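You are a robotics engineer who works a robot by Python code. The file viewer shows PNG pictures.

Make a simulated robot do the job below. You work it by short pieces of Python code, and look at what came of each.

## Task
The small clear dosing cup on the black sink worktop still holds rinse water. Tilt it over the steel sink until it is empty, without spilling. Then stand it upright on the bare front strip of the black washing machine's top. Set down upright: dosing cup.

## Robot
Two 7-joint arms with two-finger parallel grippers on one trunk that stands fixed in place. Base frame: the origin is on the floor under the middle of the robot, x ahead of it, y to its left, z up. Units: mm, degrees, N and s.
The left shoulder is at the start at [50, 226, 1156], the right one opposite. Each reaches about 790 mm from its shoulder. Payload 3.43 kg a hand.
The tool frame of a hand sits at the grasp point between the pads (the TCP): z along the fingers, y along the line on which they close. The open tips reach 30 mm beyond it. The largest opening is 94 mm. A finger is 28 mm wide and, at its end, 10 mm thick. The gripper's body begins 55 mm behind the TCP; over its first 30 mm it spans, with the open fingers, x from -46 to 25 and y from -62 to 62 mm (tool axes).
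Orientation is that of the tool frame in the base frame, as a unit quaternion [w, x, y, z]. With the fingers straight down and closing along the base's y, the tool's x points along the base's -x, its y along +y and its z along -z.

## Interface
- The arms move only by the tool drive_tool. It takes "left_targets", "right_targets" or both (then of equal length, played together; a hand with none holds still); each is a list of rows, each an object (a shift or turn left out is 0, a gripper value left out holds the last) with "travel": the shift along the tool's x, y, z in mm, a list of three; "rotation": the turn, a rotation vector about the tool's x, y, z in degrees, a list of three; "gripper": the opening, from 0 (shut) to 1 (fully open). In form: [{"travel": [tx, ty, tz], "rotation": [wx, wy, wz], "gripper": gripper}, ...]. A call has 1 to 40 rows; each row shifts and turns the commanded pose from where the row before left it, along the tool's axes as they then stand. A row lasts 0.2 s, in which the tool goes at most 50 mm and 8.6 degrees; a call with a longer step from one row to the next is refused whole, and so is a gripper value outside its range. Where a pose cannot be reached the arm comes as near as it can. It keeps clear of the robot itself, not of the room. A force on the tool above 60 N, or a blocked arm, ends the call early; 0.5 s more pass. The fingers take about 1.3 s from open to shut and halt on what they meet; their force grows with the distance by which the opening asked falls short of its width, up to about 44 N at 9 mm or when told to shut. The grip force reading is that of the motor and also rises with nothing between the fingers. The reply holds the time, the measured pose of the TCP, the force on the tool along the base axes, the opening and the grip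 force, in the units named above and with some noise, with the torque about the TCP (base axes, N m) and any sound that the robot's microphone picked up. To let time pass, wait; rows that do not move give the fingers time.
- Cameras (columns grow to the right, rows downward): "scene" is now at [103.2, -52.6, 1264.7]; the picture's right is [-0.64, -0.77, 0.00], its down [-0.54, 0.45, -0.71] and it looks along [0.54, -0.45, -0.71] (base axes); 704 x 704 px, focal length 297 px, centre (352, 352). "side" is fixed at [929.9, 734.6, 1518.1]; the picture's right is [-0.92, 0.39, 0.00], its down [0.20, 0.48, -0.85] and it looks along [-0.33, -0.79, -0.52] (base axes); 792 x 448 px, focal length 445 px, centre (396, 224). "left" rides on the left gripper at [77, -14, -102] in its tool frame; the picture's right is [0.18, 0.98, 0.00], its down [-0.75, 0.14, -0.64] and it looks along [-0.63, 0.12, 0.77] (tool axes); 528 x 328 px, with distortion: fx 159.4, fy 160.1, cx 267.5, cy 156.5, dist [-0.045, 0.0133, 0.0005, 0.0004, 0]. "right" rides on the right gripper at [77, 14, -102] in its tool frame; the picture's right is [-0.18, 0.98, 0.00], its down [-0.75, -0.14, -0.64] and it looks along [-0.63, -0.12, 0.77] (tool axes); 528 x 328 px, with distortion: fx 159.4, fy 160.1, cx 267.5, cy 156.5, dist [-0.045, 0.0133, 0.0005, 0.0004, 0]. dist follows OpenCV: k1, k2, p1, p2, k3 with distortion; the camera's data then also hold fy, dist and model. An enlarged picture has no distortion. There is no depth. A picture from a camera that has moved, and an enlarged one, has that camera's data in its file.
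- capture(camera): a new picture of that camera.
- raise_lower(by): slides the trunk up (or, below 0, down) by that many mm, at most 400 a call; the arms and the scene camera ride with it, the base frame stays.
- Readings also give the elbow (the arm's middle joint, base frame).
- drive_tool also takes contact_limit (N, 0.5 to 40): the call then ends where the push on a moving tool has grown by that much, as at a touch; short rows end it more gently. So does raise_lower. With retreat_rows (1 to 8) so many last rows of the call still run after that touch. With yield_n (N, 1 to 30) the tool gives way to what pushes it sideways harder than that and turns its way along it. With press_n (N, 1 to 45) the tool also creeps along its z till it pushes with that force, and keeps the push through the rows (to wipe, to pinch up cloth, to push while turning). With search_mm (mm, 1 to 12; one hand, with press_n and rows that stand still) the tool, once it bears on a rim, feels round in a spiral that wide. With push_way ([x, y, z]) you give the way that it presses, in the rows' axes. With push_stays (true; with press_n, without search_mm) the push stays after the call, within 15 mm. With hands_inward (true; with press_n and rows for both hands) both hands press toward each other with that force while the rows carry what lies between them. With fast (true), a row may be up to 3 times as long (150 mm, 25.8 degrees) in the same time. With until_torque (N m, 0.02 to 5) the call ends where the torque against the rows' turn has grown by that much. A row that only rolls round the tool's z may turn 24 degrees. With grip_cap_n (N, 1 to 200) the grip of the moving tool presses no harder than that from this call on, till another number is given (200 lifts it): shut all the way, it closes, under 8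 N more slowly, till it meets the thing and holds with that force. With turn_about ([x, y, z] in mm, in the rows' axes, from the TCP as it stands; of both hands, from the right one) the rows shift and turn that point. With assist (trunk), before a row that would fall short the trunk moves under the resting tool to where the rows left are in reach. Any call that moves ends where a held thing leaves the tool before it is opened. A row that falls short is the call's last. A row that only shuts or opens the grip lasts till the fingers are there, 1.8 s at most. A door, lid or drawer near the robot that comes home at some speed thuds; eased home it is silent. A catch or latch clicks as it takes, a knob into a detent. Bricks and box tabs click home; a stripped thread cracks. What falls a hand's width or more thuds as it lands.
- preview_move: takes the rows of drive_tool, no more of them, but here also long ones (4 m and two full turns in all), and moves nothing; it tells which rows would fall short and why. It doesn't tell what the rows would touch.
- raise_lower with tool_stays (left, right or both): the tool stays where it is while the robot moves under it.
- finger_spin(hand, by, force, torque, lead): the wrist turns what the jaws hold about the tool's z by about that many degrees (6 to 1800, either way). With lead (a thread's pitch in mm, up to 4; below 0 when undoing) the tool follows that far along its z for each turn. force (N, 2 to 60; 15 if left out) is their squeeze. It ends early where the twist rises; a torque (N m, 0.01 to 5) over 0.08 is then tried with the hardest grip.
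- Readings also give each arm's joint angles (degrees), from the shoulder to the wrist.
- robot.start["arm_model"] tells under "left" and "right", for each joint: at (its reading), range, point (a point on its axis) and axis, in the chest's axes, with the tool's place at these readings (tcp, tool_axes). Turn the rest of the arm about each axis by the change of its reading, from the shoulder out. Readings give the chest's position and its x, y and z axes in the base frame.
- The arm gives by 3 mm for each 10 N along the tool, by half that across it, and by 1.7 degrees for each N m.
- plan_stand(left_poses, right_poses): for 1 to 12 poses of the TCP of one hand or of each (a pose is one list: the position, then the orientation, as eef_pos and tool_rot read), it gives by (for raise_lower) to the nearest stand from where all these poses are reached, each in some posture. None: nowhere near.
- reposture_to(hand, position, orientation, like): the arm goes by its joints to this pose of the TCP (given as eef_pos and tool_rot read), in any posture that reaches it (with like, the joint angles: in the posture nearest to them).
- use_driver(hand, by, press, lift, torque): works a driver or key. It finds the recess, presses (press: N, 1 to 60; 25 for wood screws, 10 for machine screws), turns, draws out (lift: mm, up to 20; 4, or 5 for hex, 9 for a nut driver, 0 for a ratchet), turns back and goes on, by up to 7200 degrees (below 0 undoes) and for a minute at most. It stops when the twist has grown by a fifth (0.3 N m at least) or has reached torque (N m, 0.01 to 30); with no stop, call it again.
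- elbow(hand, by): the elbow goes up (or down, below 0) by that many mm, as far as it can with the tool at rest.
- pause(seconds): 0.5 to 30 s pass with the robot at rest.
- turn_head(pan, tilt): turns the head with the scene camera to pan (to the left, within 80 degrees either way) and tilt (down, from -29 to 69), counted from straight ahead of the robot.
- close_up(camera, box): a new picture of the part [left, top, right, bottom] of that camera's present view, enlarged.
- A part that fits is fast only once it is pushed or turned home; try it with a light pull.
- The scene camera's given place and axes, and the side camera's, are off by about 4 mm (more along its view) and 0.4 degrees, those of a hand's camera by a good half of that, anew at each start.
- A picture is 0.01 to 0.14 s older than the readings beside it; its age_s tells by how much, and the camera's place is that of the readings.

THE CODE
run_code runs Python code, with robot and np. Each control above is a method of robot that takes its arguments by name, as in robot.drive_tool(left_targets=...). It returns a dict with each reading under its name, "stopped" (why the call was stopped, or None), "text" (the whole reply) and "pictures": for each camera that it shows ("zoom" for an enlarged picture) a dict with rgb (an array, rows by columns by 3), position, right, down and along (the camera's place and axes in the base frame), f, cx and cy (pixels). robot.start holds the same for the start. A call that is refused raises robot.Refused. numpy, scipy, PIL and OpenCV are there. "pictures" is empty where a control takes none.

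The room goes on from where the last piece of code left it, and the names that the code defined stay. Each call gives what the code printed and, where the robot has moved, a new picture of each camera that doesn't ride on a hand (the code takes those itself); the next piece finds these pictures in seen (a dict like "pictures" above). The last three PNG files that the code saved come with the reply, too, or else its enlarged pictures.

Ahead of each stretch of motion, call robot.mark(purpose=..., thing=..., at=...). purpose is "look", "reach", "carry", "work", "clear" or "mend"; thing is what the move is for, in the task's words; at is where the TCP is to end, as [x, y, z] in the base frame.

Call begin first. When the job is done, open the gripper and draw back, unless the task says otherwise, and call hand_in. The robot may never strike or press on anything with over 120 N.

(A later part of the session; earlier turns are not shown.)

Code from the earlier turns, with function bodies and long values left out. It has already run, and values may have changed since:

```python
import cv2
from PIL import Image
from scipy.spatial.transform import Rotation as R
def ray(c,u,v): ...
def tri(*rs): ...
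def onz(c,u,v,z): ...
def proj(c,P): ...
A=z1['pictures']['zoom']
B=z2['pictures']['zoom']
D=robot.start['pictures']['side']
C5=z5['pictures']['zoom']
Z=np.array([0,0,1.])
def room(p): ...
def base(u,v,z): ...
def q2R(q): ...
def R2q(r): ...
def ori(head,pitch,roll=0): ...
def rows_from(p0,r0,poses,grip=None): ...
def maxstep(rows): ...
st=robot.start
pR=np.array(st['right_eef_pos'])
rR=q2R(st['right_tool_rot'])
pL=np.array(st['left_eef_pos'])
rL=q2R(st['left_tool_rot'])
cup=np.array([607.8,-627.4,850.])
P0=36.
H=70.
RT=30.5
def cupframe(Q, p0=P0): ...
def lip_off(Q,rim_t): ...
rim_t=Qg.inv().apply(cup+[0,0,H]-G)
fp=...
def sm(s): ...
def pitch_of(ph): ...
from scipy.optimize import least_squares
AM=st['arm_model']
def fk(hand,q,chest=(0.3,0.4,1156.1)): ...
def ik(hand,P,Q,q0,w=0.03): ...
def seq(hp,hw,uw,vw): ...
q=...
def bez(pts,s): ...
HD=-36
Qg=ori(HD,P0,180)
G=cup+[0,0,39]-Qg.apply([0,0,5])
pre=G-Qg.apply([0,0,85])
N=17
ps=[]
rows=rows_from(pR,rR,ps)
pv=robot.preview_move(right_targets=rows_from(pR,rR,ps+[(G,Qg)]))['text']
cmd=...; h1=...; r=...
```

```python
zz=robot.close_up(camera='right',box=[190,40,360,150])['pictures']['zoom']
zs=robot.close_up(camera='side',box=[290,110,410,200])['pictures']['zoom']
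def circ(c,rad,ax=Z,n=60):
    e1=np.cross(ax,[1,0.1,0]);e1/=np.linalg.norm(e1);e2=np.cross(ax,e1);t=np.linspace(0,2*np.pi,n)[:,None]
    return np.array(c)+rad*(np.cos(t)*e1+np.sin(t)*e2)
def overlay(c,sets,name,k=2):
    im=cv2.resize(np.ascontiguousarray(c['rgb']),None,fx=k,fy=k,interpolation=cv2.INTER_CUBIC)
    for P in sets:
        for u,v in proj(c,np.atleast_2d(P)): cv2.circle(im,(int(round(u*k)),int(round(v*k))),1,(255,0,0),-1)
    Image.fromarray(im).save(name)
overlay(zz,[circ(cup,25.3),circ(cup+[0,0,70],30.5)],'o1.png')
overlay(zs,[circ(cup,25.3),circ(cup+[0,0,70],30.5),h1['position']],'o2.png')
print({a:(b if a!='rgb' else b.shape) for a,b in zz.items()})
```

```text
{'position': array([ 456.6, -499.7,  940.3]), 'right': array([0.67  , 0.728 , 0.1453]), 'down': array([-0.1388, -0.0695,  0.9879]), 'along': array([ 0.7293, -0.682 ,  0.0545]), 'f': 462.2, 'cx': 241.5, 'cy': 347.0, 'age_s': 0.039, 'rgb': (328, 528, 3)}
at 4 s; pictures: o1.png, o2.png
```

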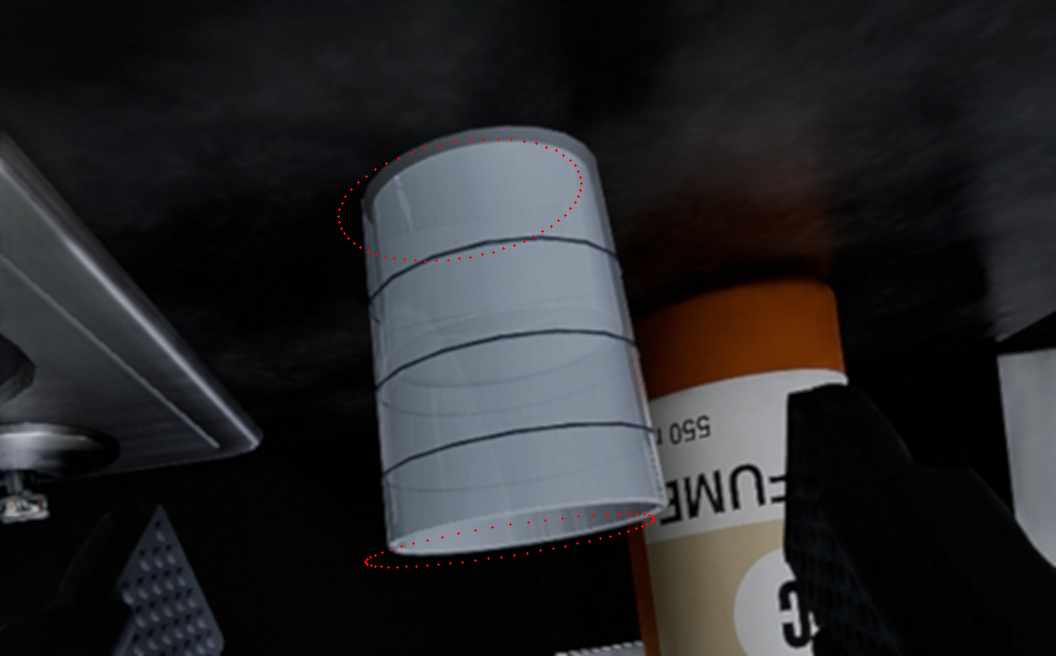

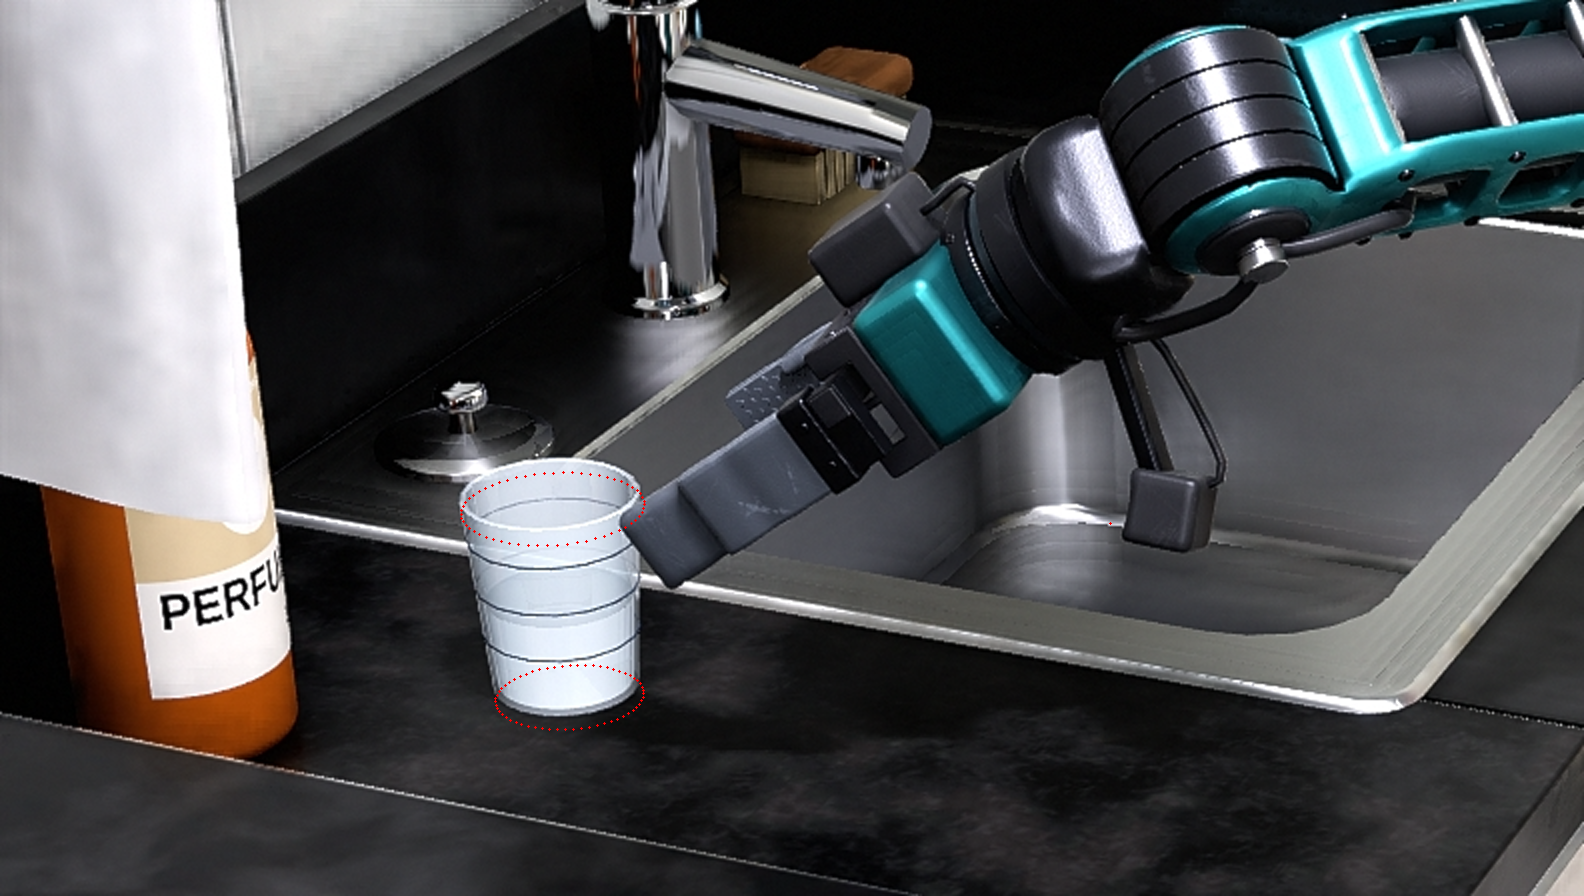

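```python
t1=tri(ray(zz,264,263.5),ray(zz,264,263.5),ray(zz,264,263.5),ray(A,333,482),ray(B,374.5,248));t2=tri(ray(zz,239.5,95),ray(zz,239.5,95),ray(zz,239.5,95),ray(A,318,625),ray(B,382,342))
print(t1,t2)
# check the hand camera against its own fingertips
pm=np.array(r['right_eef_pos']);qm=q2R(r['right_tool_rot'])
tips=np.array([[x,y,30] for x in(-14,0,14) for y in(-47,47)])
print(proj(zz,pm+qm.apply(tips))*2)
print(proj(zs,pm+qm.apply([[-14,57,30],[14,57,30]]))*2)
cup2=np.array([(t1[0][0]+t2[0][0])/2,(t1[0][1]+t2[0][1])/2,848.5])
G=cup2+[0,0,39]-Qg.apply([0,0,5]);rim_t=Qg.inv().apply(cup2+[0,0,H]-G);print(G,rim_t)
def pourposes(hp,phs,lipuv=(795,265),pf=pitch_of):
    out=[]
    for ph in phs:
        Q=ori(hp,pf(ph),180+ph);l,t,a=lip_off(Q,rim_t)
        out.append((base(*lipuv,0)+Z*(950-62*sm(ph/75))-l,Q))
    return out
for hp in(-20,-30,-36,-45):
    ps=[(G,Qg),(G+[0,0,35],Qg)]+pourposes(hp,[0,20,40,60,80,100,120,135,150,135,120,100,80,60,40,20,0])
    for (u,v,z,h) in((680,50,1020,-25),(520,-170,1050,0),(370,-380,1030,25),(370,-380,988,25)): ps.append((base(u,v,z),ori(h,P0,180)))
    ps.append((ps[-1][0]-ps[-1][1].apply([0,0,110]),ps[-1][1]))
    n=len(ps);pl=[(pL+(np.array([340,260,1170])-pL)*sm((i-17)/3),rL) for i in range(n)]
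    print(hp,robot.preview_move(right_targets=rows_from(*cmd,ps),left_targets=rows_from(pL,rL,pl))['text'])
```

```text
(array([ 608.9, -624.2,  919.2]), [2.2, 2.2, 2.2, 2.3, 6.1]) (array([ 607.8, -623.3,  850.3]), [2.0, 2.0, 2.0, 2.5, 6.2])
[[230.49537304 651.37565658]
 [770.11135097 567.80414905]
 [200.90636994 586.0152666 ]
 [771.2278404  492.43001155]
 [167.7564422  512.78900084]
 [772.48945324 407.25860156]]
[[600.69728816 543.24118443]
 [654.24715486 612.30750693]]
[ 605.07745751 -621.37235871  890.43892626] [-2.50795268e+01  1.13447348e-14 -1.32213428e+01]
-20 right hand would fall short: row 20, 21, 22, 23, 24 (row 20: joint 2, 7 at its end (1 is at the shoulder); short by 38.0 mm and 1.0 degrees; another posture of the arm reaches the last pose; with assist the robot looks for a place from which the rows are in reach)
-30 every row is in reach
-36 every row is in reach
-45 right hand would fall short: row 10, 11, 12 (row 10: joint 3, 5 at its end (1 is at the shoulder); short by 3.0 mm and 7.0 degrees; another posture of the arm reaches the last pose; with assist the robot looks for a place from which the rows are in reach)
at 4 s; pictures: scene, side
```

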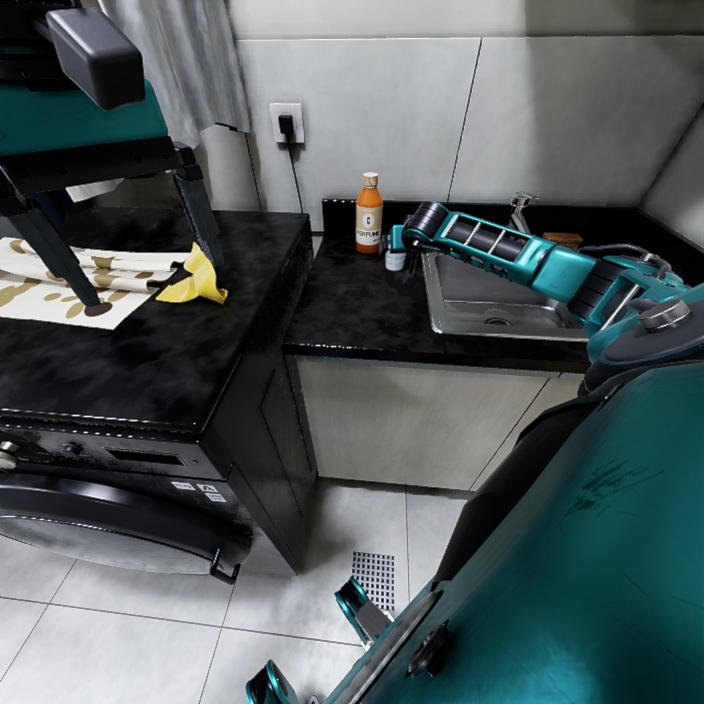

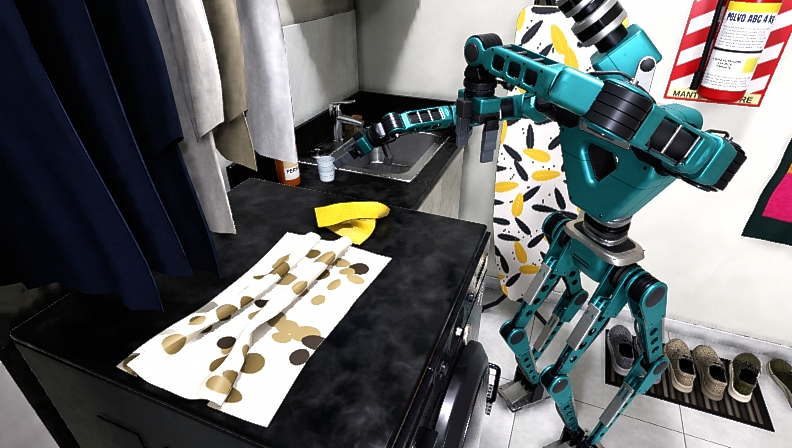

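```python
G=np.array([608.3,-623.6,890.0])
N=6
ps=[(bez([cmd[0],G-Qg.apply([0,0,42]),G],sm(i/N)),Qg) for i in range(1,N+1)]
rows=rows_from(*cmd,ps);print(maxstep(rows))
r=robot.drive_tool(right_targets=rows);cmd=ps[-1]
def show(r,h='right'):
    print(r['stopped'],{k:v for k,v in r.items() if (k.startswith(h) or k in('t','chest position') or 'sound' in k)})
print(r['text'])
zz=robot.close_up(camera='right',box=[130,50,410,224])['pictures']['zoom']
zs=robot.close_up(camera='side',box=[290,110,410,200])['pictures']['zoom']
cup2=np.array([608.3,-623.6,849])
overlay(zz,[circ(cup2,25),circ(cup2+[0,0,70],30)],'o1.png')
overlay(zs,[],'o2.png')
```

```text
(np.float64(21.4), np.float64(0.0))
t: 5.5
left_eef_pos: [402.8, -70.4, 1152.5]
left_tool_rot: [0.0, 0.0, 1.0, 0.001]
left_ft_force: [0.2, -0.9, -0.7]
left_ft_torque: [0.02, 0.0, -0.01]
left_grip_width: 94.0
left_grasp_force: 0.1
left_joint angles: [116.2, 0.3, -87.9, 75.3, -65.1, 98.3, -102.6]
left_elbow: [319.0, 207.6, 1292.5]
right_eef_pos: [608.4, -625.5, 890.9]
right_tool_rot: [0.432, 0.276, 0.847, -0.141]
right_ft_force: [0.1, 0.3, 0.4]
right_ft_torque: [0.0, 0.0, 0.0]
right_grip_width: 94.1
right_grasp_force: 0.1
right_joint angles: [45.2, 52.1, -35.0, 52.3, -152.0, 39.7, -139.7]
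right_elbow: [201.2, -458.1, 1029.7]
right joints allow a turn about the tool's z of: [330.0, -40.0]
trunk travel left (down, up): [-184.0, 83.0]
chest position: [0.3, 0.4, 1156.0]
chest axes: [[1.0, 0.0, 0.0], [0.0, 1.0, -0.0001], [0.0, 0.0001, 1.0]]
head pan, tilt: [-39.8, 45.0]
at 6 s; pictures: scene, side, o1.png, o2.png
```

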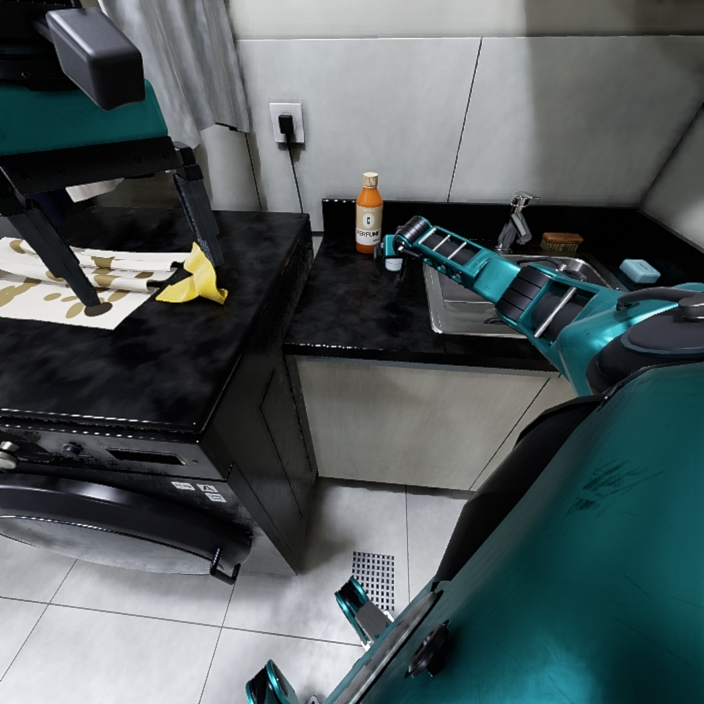

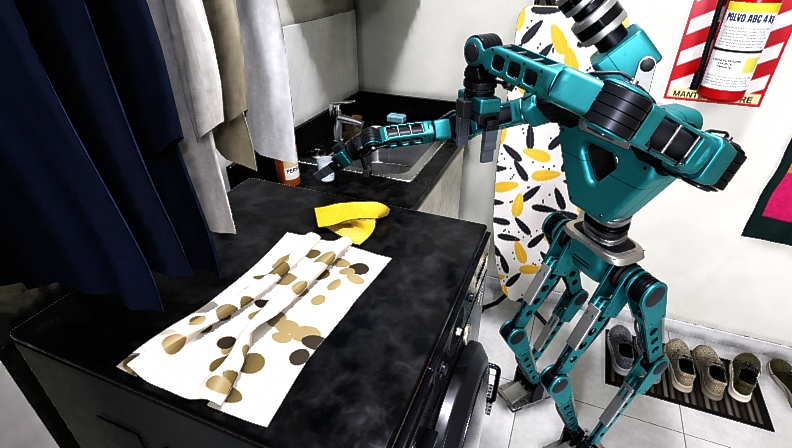

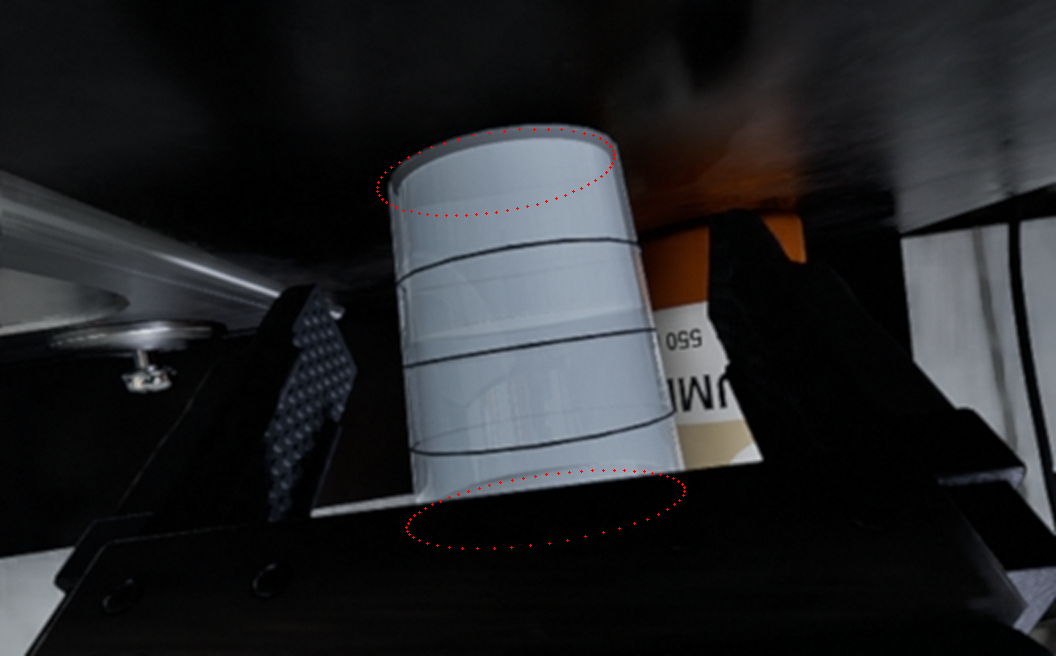

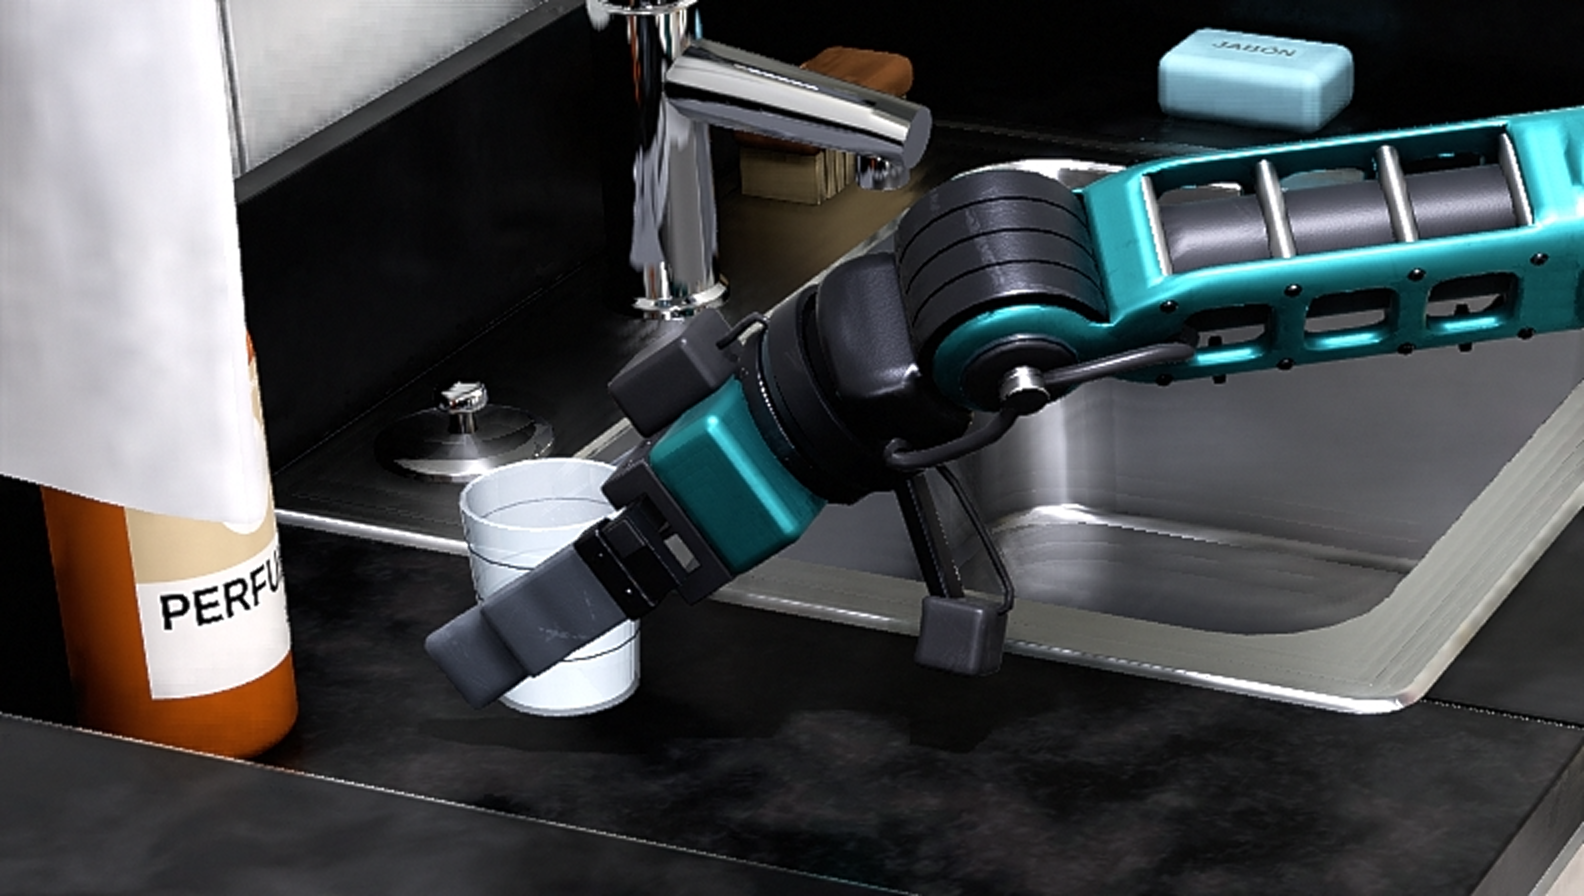

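```python
r=robot.drive_tool(right_targets=[{'gripper':0.0}],grip_cap_n=12);show(r)
zz=robot.close_up(camera='right',box=[130,50,410,224])['pictures']['zoom'];zz_grasp=zz
zs=robot.close_up(camera='side',box=[290,110,410,200])['pictures']['zoom']
overlay(zz,[circ(cup2,25),circ(cup2+[0,0,70],30)],'o1.png')
overlay(zs,[],'o2.png',1)
p_grasp=np.array(r['right_eef_pos']);q_grasp=q2R(r['right_tool_rot'])
```

```text
None {'t': 8.1, 'right_eef_pos': [608.6, -625.7, 891.2], 'right_tool_rot': [0.433, 0.276, 0.846, -0.142], 'right_ft_force': [-0.3, -0.4, 0.5], 'right_mean force': [0.12, -0.11, 0.04], 'right_ft_torque': [0.02, 0.0, -0.01], 'right_grip_width': 60.6, 'right_grasp_force': 9.5, 'right_joint angles': [45.2, 52.1, -35.0, 52.2, -152.0, 39.6, -139.7], 'right_elbow': [200.3, -458.3, 1029.5], "right joints allow a turn about the tool's z of": [330.0, -40.0], 'chest position': [0.3, 0.4, 1156.0]}
at 8 s; pictures: scene, side, o1.png, o2.png
```

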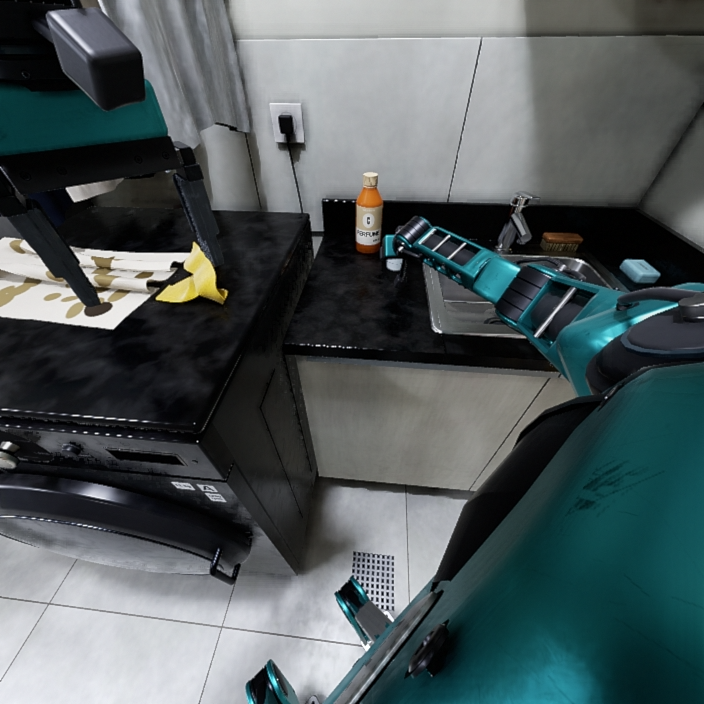

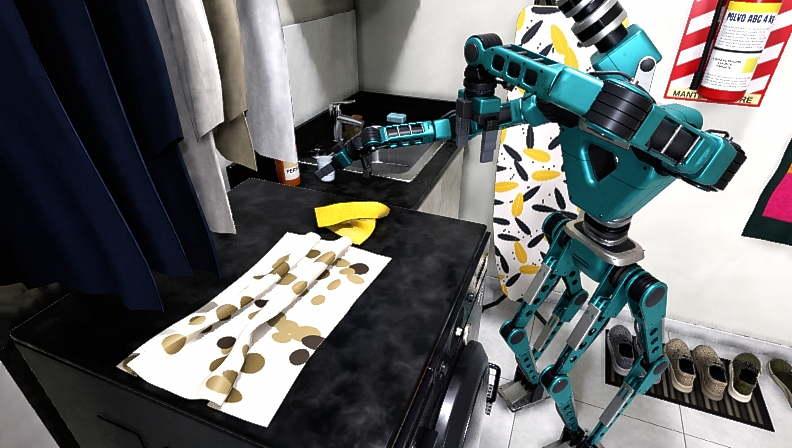

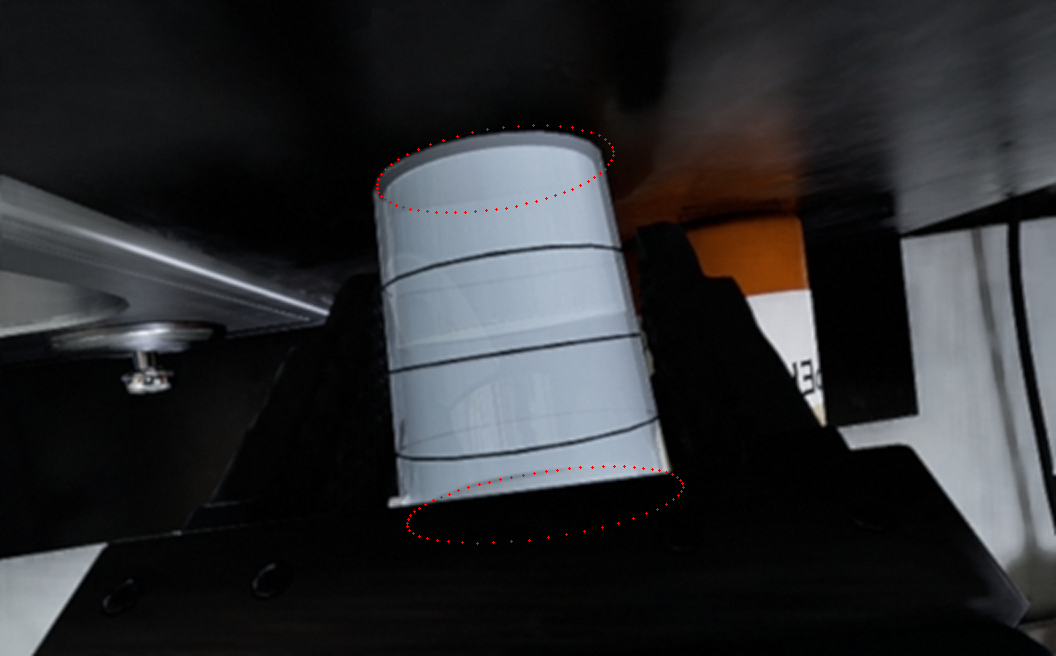

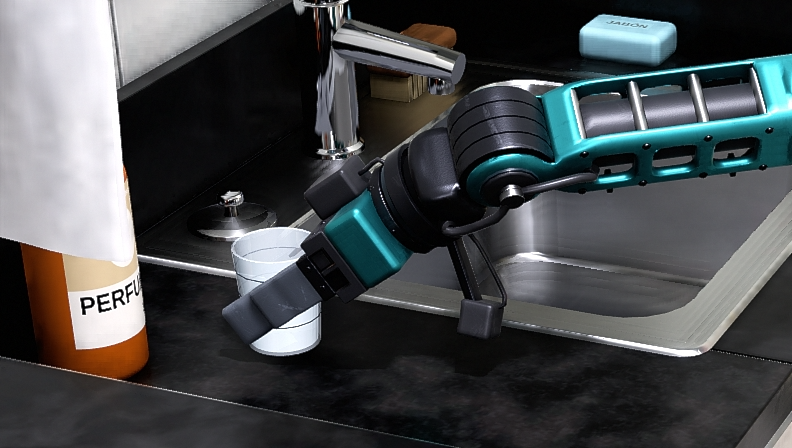

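```python
rim_t=Qg.inv().apply([0,0,29.])
HP=-32
P1,Q1=pourposes(HP,[0])[0];print(P1,room(P1))
N=14
ps=[(bez([G,G+[0,0,55],P1+(G-P1)*0.35+[0,0,30],P1],sm(i/N)),ori(HD+(HP-HD)*sm(i/N),P0,180)) for i in range(1,N+1)]
print([tuple(room(p)) for p,_ in ps][:6])
rows=rows_from(*cmd,ps);print(maxstep(rows))
pv=robot.preview_move(right_targets=rows_from(*cmd,ps+pourposes(HP,list(range(10,151,10))+[130,110,90,60,30,0])))['text'];print(pv)
if pv.startswith('every'):
    robot.mark(purpose='carry',thing='dosing cup',at=[float(a) for a in P1])
    r=robot.drive_tool(right_targets=rows);cmd=ps[-1];show(r)
    zz=robot.close_up(camera='right',box=[130,50,410,224])['pictures']['zoom']
    zs=robot.close_up(camera='side',box=[300,90,460,190])['pictures']['zoom']
    Image.fromarray(np.vstack([zz_grasp['rgb'],zz['rgb']])).save('o1.png')
    overlay(zs,[np.array([base(795,265,z) for z in range(700,950,10)])],'o2.png',1)
```

```text
[ 396.15268508 -721.03311239  921.        ] [788.3 235.2 921. ]
[(np.float64(871.0), np.float64(17.0), np.float64(892.4)), (np.float64(870.5), np.float64(18.2), np.float64(898.6)), (np.float64(868.9), np.float64(22.5), np.float64(907.1)), (np.float64(865.3), np.float64(32.0), np.float64(916.0)), (np.float64(859.2), np.float64(47.9), np.float64(924.0)), (np.float64(850.8), np.float64(70.2), np.float64(929.9))]
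(np.float64(31.9), np.float64(0.4))
every row is in reach
None {'t': 11.2, 'right_eef_pos': [396.4, -721.9, 923.4], 'right_tool_rot': [0.435, 0.247, 0.857, -0.125], 'right_ft_force': [0.4, -0.8, -0.9], 'right_ft_torque': [-0.03, 0.0, 0.01], 'right_grip_width': 60.3, 'right_grasp_force': 8.7, 'right_joint angles': [18.1, 100.7, -56.7, 80.1, -146.7, 7.4, -98.2], 'right_elbow': [49.0, -525.2, 1200.2], "right joints allow a turn about the tool's z of": [310.0, -90.0], 'chest position': [0.3, 0.3, 1156.0]}
at 11 s; pictures: scene, side, o1.png, o2.png
```

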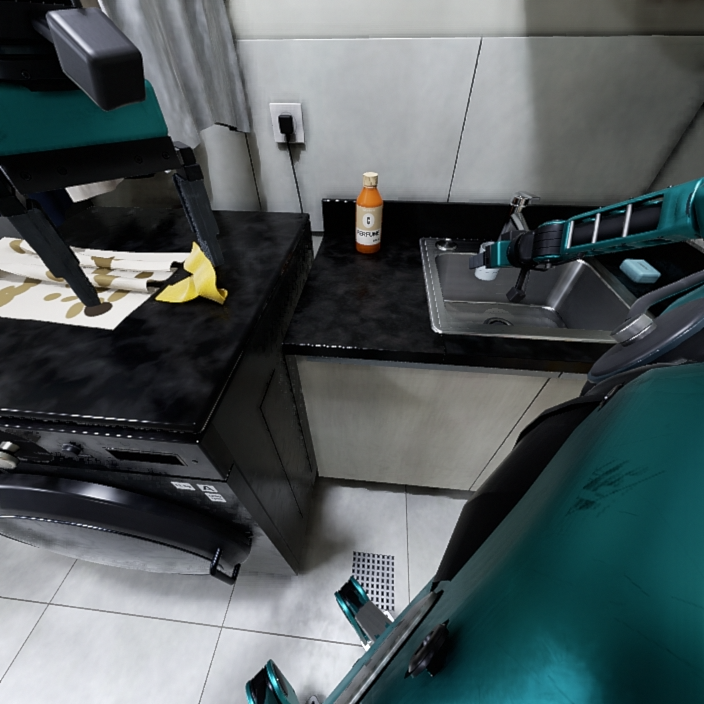

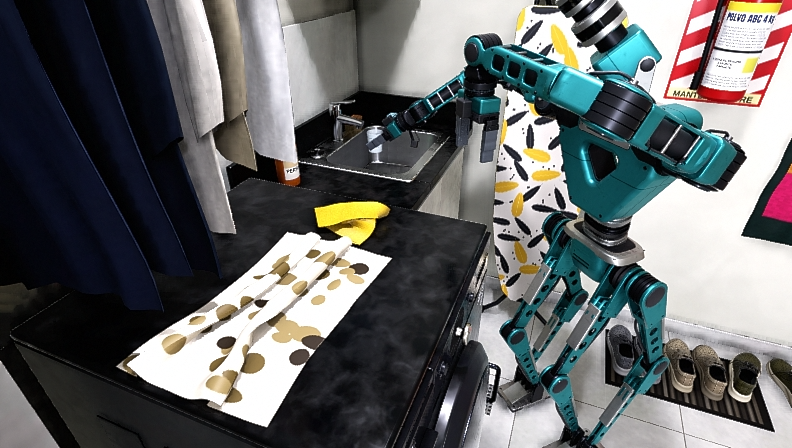

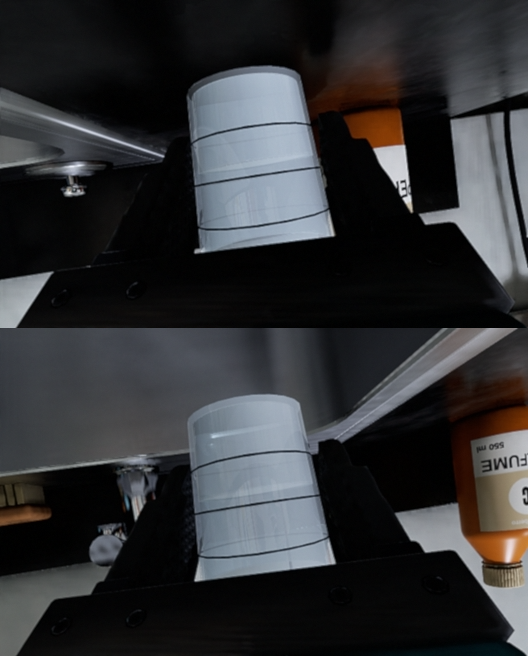

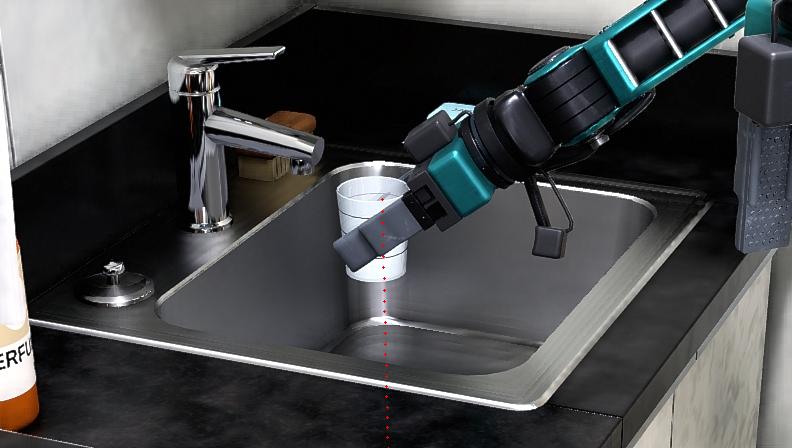

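```python
from scipy.interpolate import PchipInterpolator
f=PchipInterpolator([-1,0,2,9,12,30,37,39,40],[0,0,8,49,60,114,146,150,150])
phs=f(np.arange(1,40))
ps=pourposes(HP,phs)
rows=rows_from(*cmd,ps);print(maxstep(rows),phs.round())
pv=robot.preview_move(right_targets=rows)['text'];print(pv)
if pv.startswith('every'):
    robot.mark(purpose='work',thing='dosing cup',at=[float(a) for a in ps[-1][0]])
    r=robot.drive_tool(right_targets=rows);cmd=ps[-1];print(r['text'])
    r=robot.pause(seconds=1.5);show(r)
    zz=robot.close_up(camera='right',box=[130,50,410,224])['pictures']['zoom']
    zs=robot.close_up(camera='side',box=[300,90,460,190])['pictures']['zoom']
    zc=robot.close_up(camera='scene',box=[410,190,570,350])['pictures']['zoom']
```

```text
(np.float64(4.7), np.float64(6.7)) [  3.   8.  13.  19.  25.  32.  38.  44.  49.  53.  57.  60.  63.  66.
  69.  72.  75.  78.  81.  83.  86.  89.  92.  95.  97. 100. 104. 107.
 110. 114. 118. 123. 128. 134. 139. 143. 146. 149. 150.]
every row is in reach
t: 19.7
left_eef_pos: [402.7, -70.5, 1152.4]
left_tool_rot: [0.0, 0.0, 1.0, 0.001]
left_ft_force: [0.0, -0.6, 0.0]
left_ft_torque: [-0.03, -0.03, -0.01]
left_grip_width: 94.0
left_grasp_force: 0.0
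left_joint angles: [116.1, 0.4, -88.0, 75.5, -65.1, 98.2, -102.5]
left_elbow: [319.3, 208.9, 1292.0]
right_eef_pos: [390.0, -747.5, 930.6]
right_tool_rot: [0.296, 0.819, -0.016, 0.491]
right_ft_force: [0.1, 0.7, 0.0]
right_ft_torque: [-0.01, 0.01, 0.03]
right_grip_width: 60.3
right_grasp_force: 7.6
right_joint angles: [136.4, 111.7, -145.6, 76.3, -147.9, 8.4, 16.9]
right_elbow: [-7.7, -514.4, 1071.7]
right joints allow a turn about the tool's z of: [220.0, -210.0]
trunk travel left (down, up): [-184.0, 83.0]
chest position: [-0.8, 0.2, 1156.8]
chest axes: [[1.0, 0.0, 0.0], [0.0, 1.0, 0.0], [0.0, 0.0, 1.0]]
head pan, tilt: [-39.8, 45.0]
None {'t': 21.2, 'right_eef_pos': [390.2, -747.5, 930.9], 'right_tool_rot': [0.296, 0.82, -0.014, 0.49], 'right_ft_force': [-0.3, 0.6, -0.2], 'right_mean force': [-0.2, 0.03, 0.0], 'right_ft_torque': [0.03, 0.0, -0.02], 'right_grip_width': 60.3, 'right_grasp_force': 7.8, 'right_joint angles': [136.4, 111.6, -145.6, 76.3, -148.0, 8.4, 17.0], 'right_elbow': [-9.2, -510.2, 1072.0], 'chest position': [-0.8, 0.2, 1156.8]}
at 21 s; pictures: scene, side, 053_zoom.png, 054_zoom.png, 055_zoom.png
```

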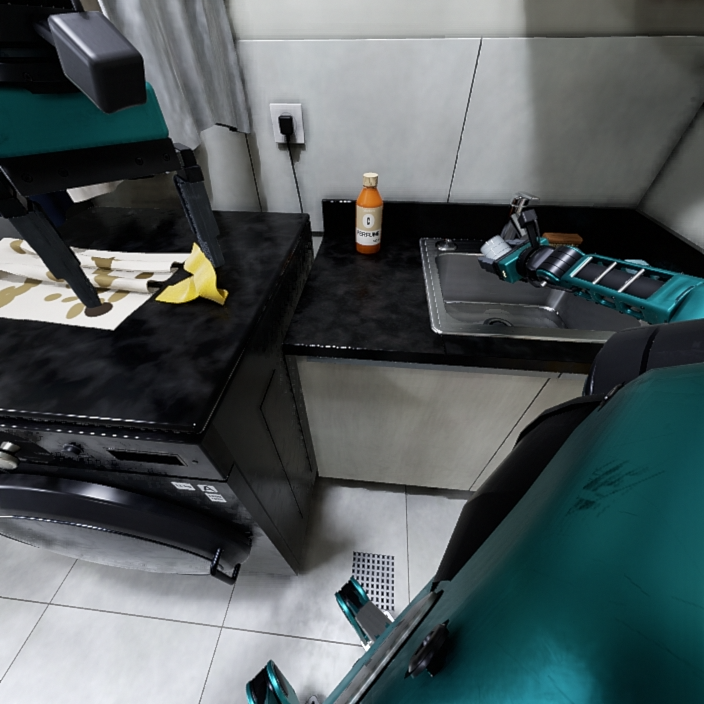

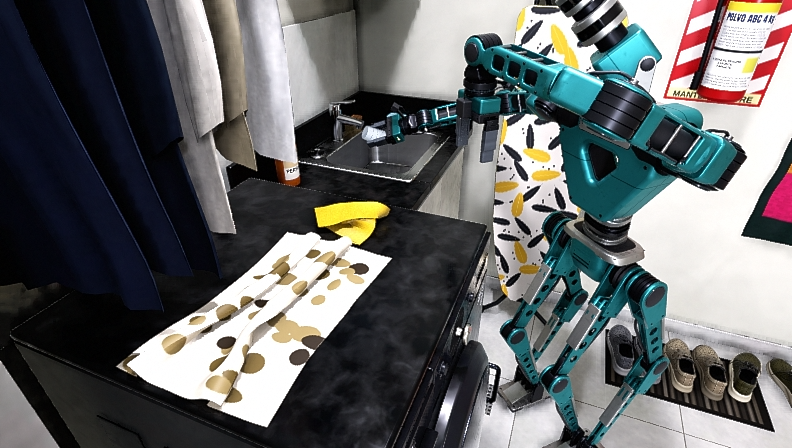

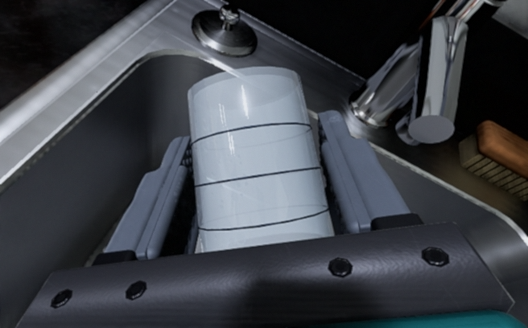

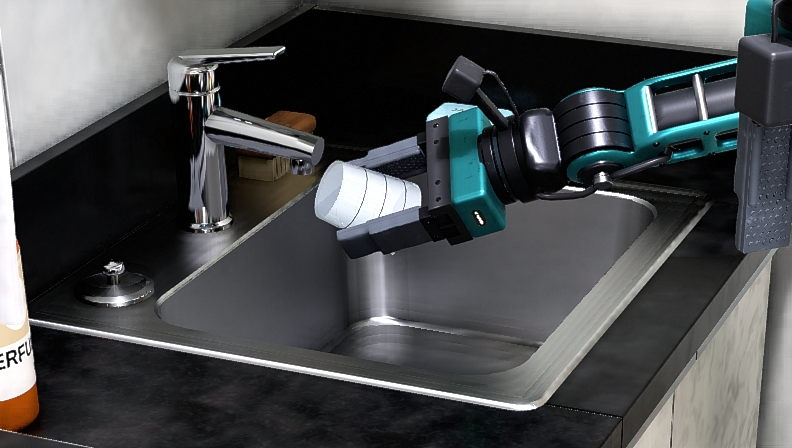

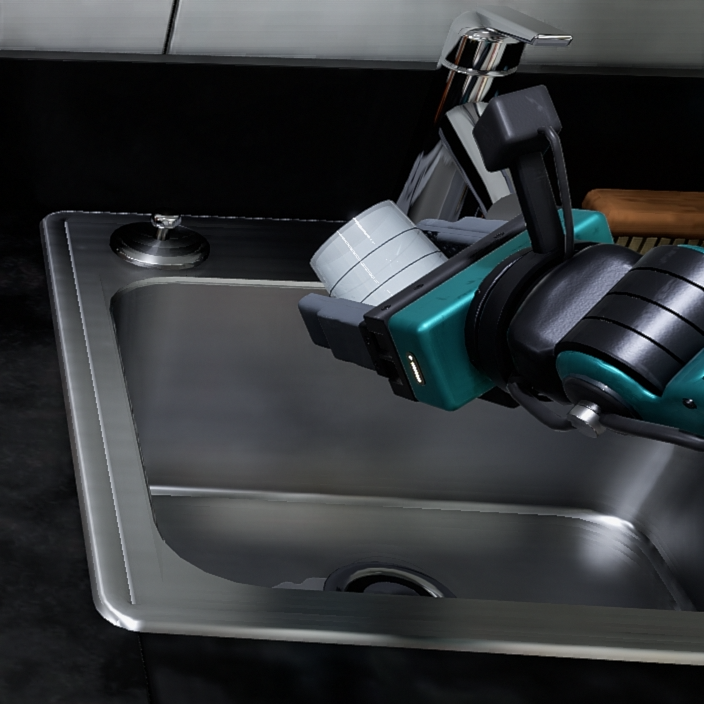

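```python
zs=robot.close_up(camera='side',box=[340,110,420,180])['pictures']['zoom']
print('yellow top',room(tri(ray(C5,402,150),ray(D,315,208))[0]))
HW=25
PW=base(368,-380,946+41+22)
def carry_path():
    out=[];N=38
    for i in range(1,N+1):
        ph=float(PchipInterpolator([-1,0,3,18,23,24],[150,150,135,20,0,0])(min(i,23)))
        s=sm((i-11)/(N-11))
        hd=HP+(HW-HP)*sm((s-0.1)/0.9)
        pt=20+(P0-20)*sm((150-ph)/80)
        p0=cmd[0]+Z*25*sm(i/16)
        e=cmd[0]+Z*25
        P=bez([e,base(720,130,1030),base(420,-110,1060),base(372,-350,1055),PW],s)+(p0-e)
        out.append((P,ori(hd,pt,180+ph)))
    return out
ps=carry_path()
for P,Q in ps[::2]:
    l,t,a=lip_off(Q,rim_t);print(room(P),round(t),room(P+l))
PL=np.array([380,180,1165.])
pl=[(pL+(PL-pL)*sm((i-6)/18),rL) for i in range(1,len(ps)+1)]
rows=rows_from(*cmd,ps);rowsL=rows_from(pL,rL,pl);print(maxstep(rows),maxstep(rowsL))
Qw=ps[-1][1]
ex=[(PW-Z*26,Qw),(PW-Z*26-Qw.apply([0,0,110]),Qw)]
print(robot.preview_move(right_targets=rows_from(*cmd,ps+ex),left_targets=rows_from(pL,rL,pl+pl[-2:]))['text'])
```

```text
yellow top [ 659.3 -398.1 1001.2]
[804.2 257.4 928.6] 116 [794.8 265.8 888.5]
[804.2 257.4 930.6] 108 [792.7 271.  892.5]
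[804.2 257.4 934.1] 98 [790.9 277.6 899.8]
[804.2 257.4 938.5] 85 [790.3 285.7 910.7]
[804.2 257.4 943.2] 70 [792.5 293.  924.2]
[804.2 257.4 947.5] 57 [796.8 297.7 938.1]
[798.7 249.2 955.8] 43 [795.5 291.2 955.8]
[780.1 224.8 970.3] 31 [780.7 265.9 979.3]
[744.7 183.2 987.7] 21 [ 748.2  221.8 1004.1]
[ 691.5  123.9 1006. ] 12 [ 698.1  159.2 1028.1]
[ 624.9   48.9 1022.7] 4 [ 635.5   79.4 1049.6]
[ 553.9  -37.  1035.4] 0 [ 568.6  -10.3 1064.4]
[ 488.4 -126.  1042.7] 0 [ 507.6 -102.3 1071.7]
[ 436.5 -209.1 1044.2] 0 [ 459.7 -189.2 1073.2]
[ 401.3 -278.4 1040.5] 0 [ 427.2 -262.3 1069.5]
[ 381.4 -328.8 1032.9] 0 [ 408.9 -315.6 1061.9]
[ 372.2 -359.5 1023.6] 0 [ 400.4 -348.1 1052.6]
[ 368.9 -374.4 1015. ] 0 [ 397.4 -363.7 1044. ]
[ 368.1 -379.5 1009.7] 0 [ 396.7 -368.9 1038.7]
(np.float64(56.7), np.float64(8.9)) (np.float64(20.9), np.float64(0.0))
every row is in reach
at 21 s; pictures: scene, side, 057_zoom.png
```

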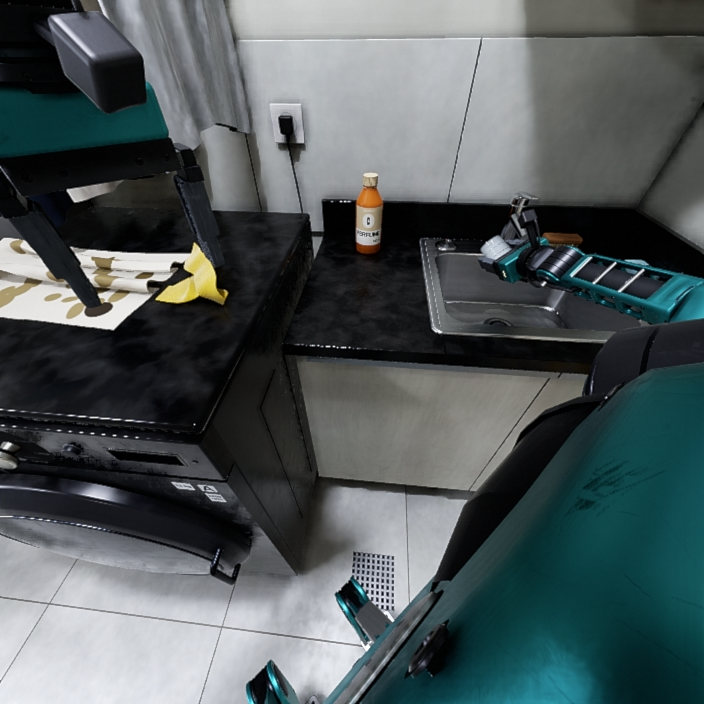

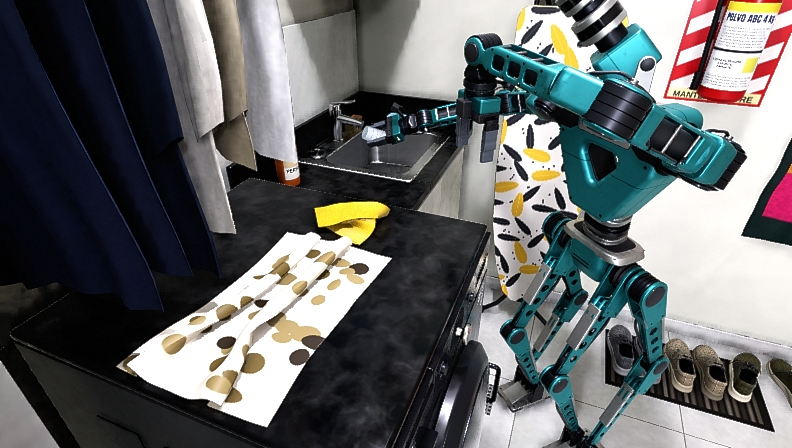

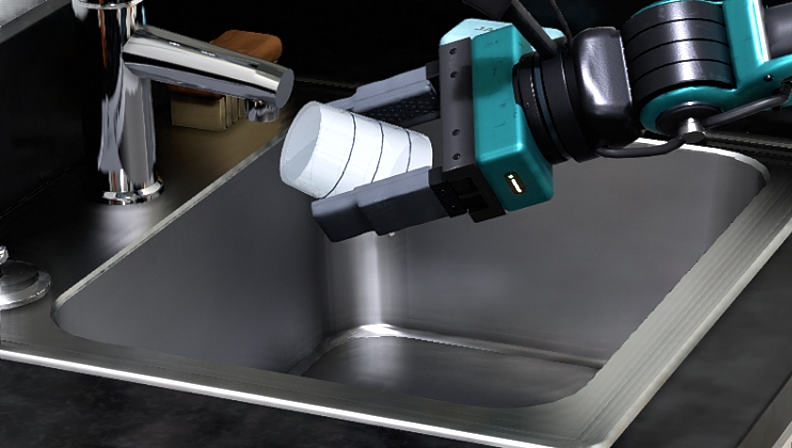

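```python
za=robot.close_up(camera='side',box=[340,110,420,180])['pictures']['zoom']
r=robot.pause(seconds=1.5);show(r)
zb=robot.close_up(camera='side',box=[340,110,420,180])['pictures']['zoom']
Image.fromarray(np.hstack([za['rgb'][80:300,260:520],zb['rgb'][80:300,260:520]])).resize((1560,660),Image.BICUBIC).save('o1.png')
```

```text
None {'t': 22.7, 'right_eef_pos': [390.2, -747.5, 930.8], 'right_tool_rot': [0.296, 0.82, -0.014, 0.49], 'right_ft_force': [0.2, -1.0, 0.4], 'right_mean force': [-0.08, 0.11, -0.18], 'right_ft_torque': [0.0, -0.02, 0.04], 'right_grip_width': 60.3, 'right_grasp_force': 8.4, 'right_joint angles': [136.4, 111.6, -145.6, 76.3, -148.0, 8.4, 17.0], 'right_elbow': [-9.2, -510.2, 1072.0], 'chest position': [-0.8, 0.2, 1156.8]}
at 23 s; pictures: scene, side, o1.png
```

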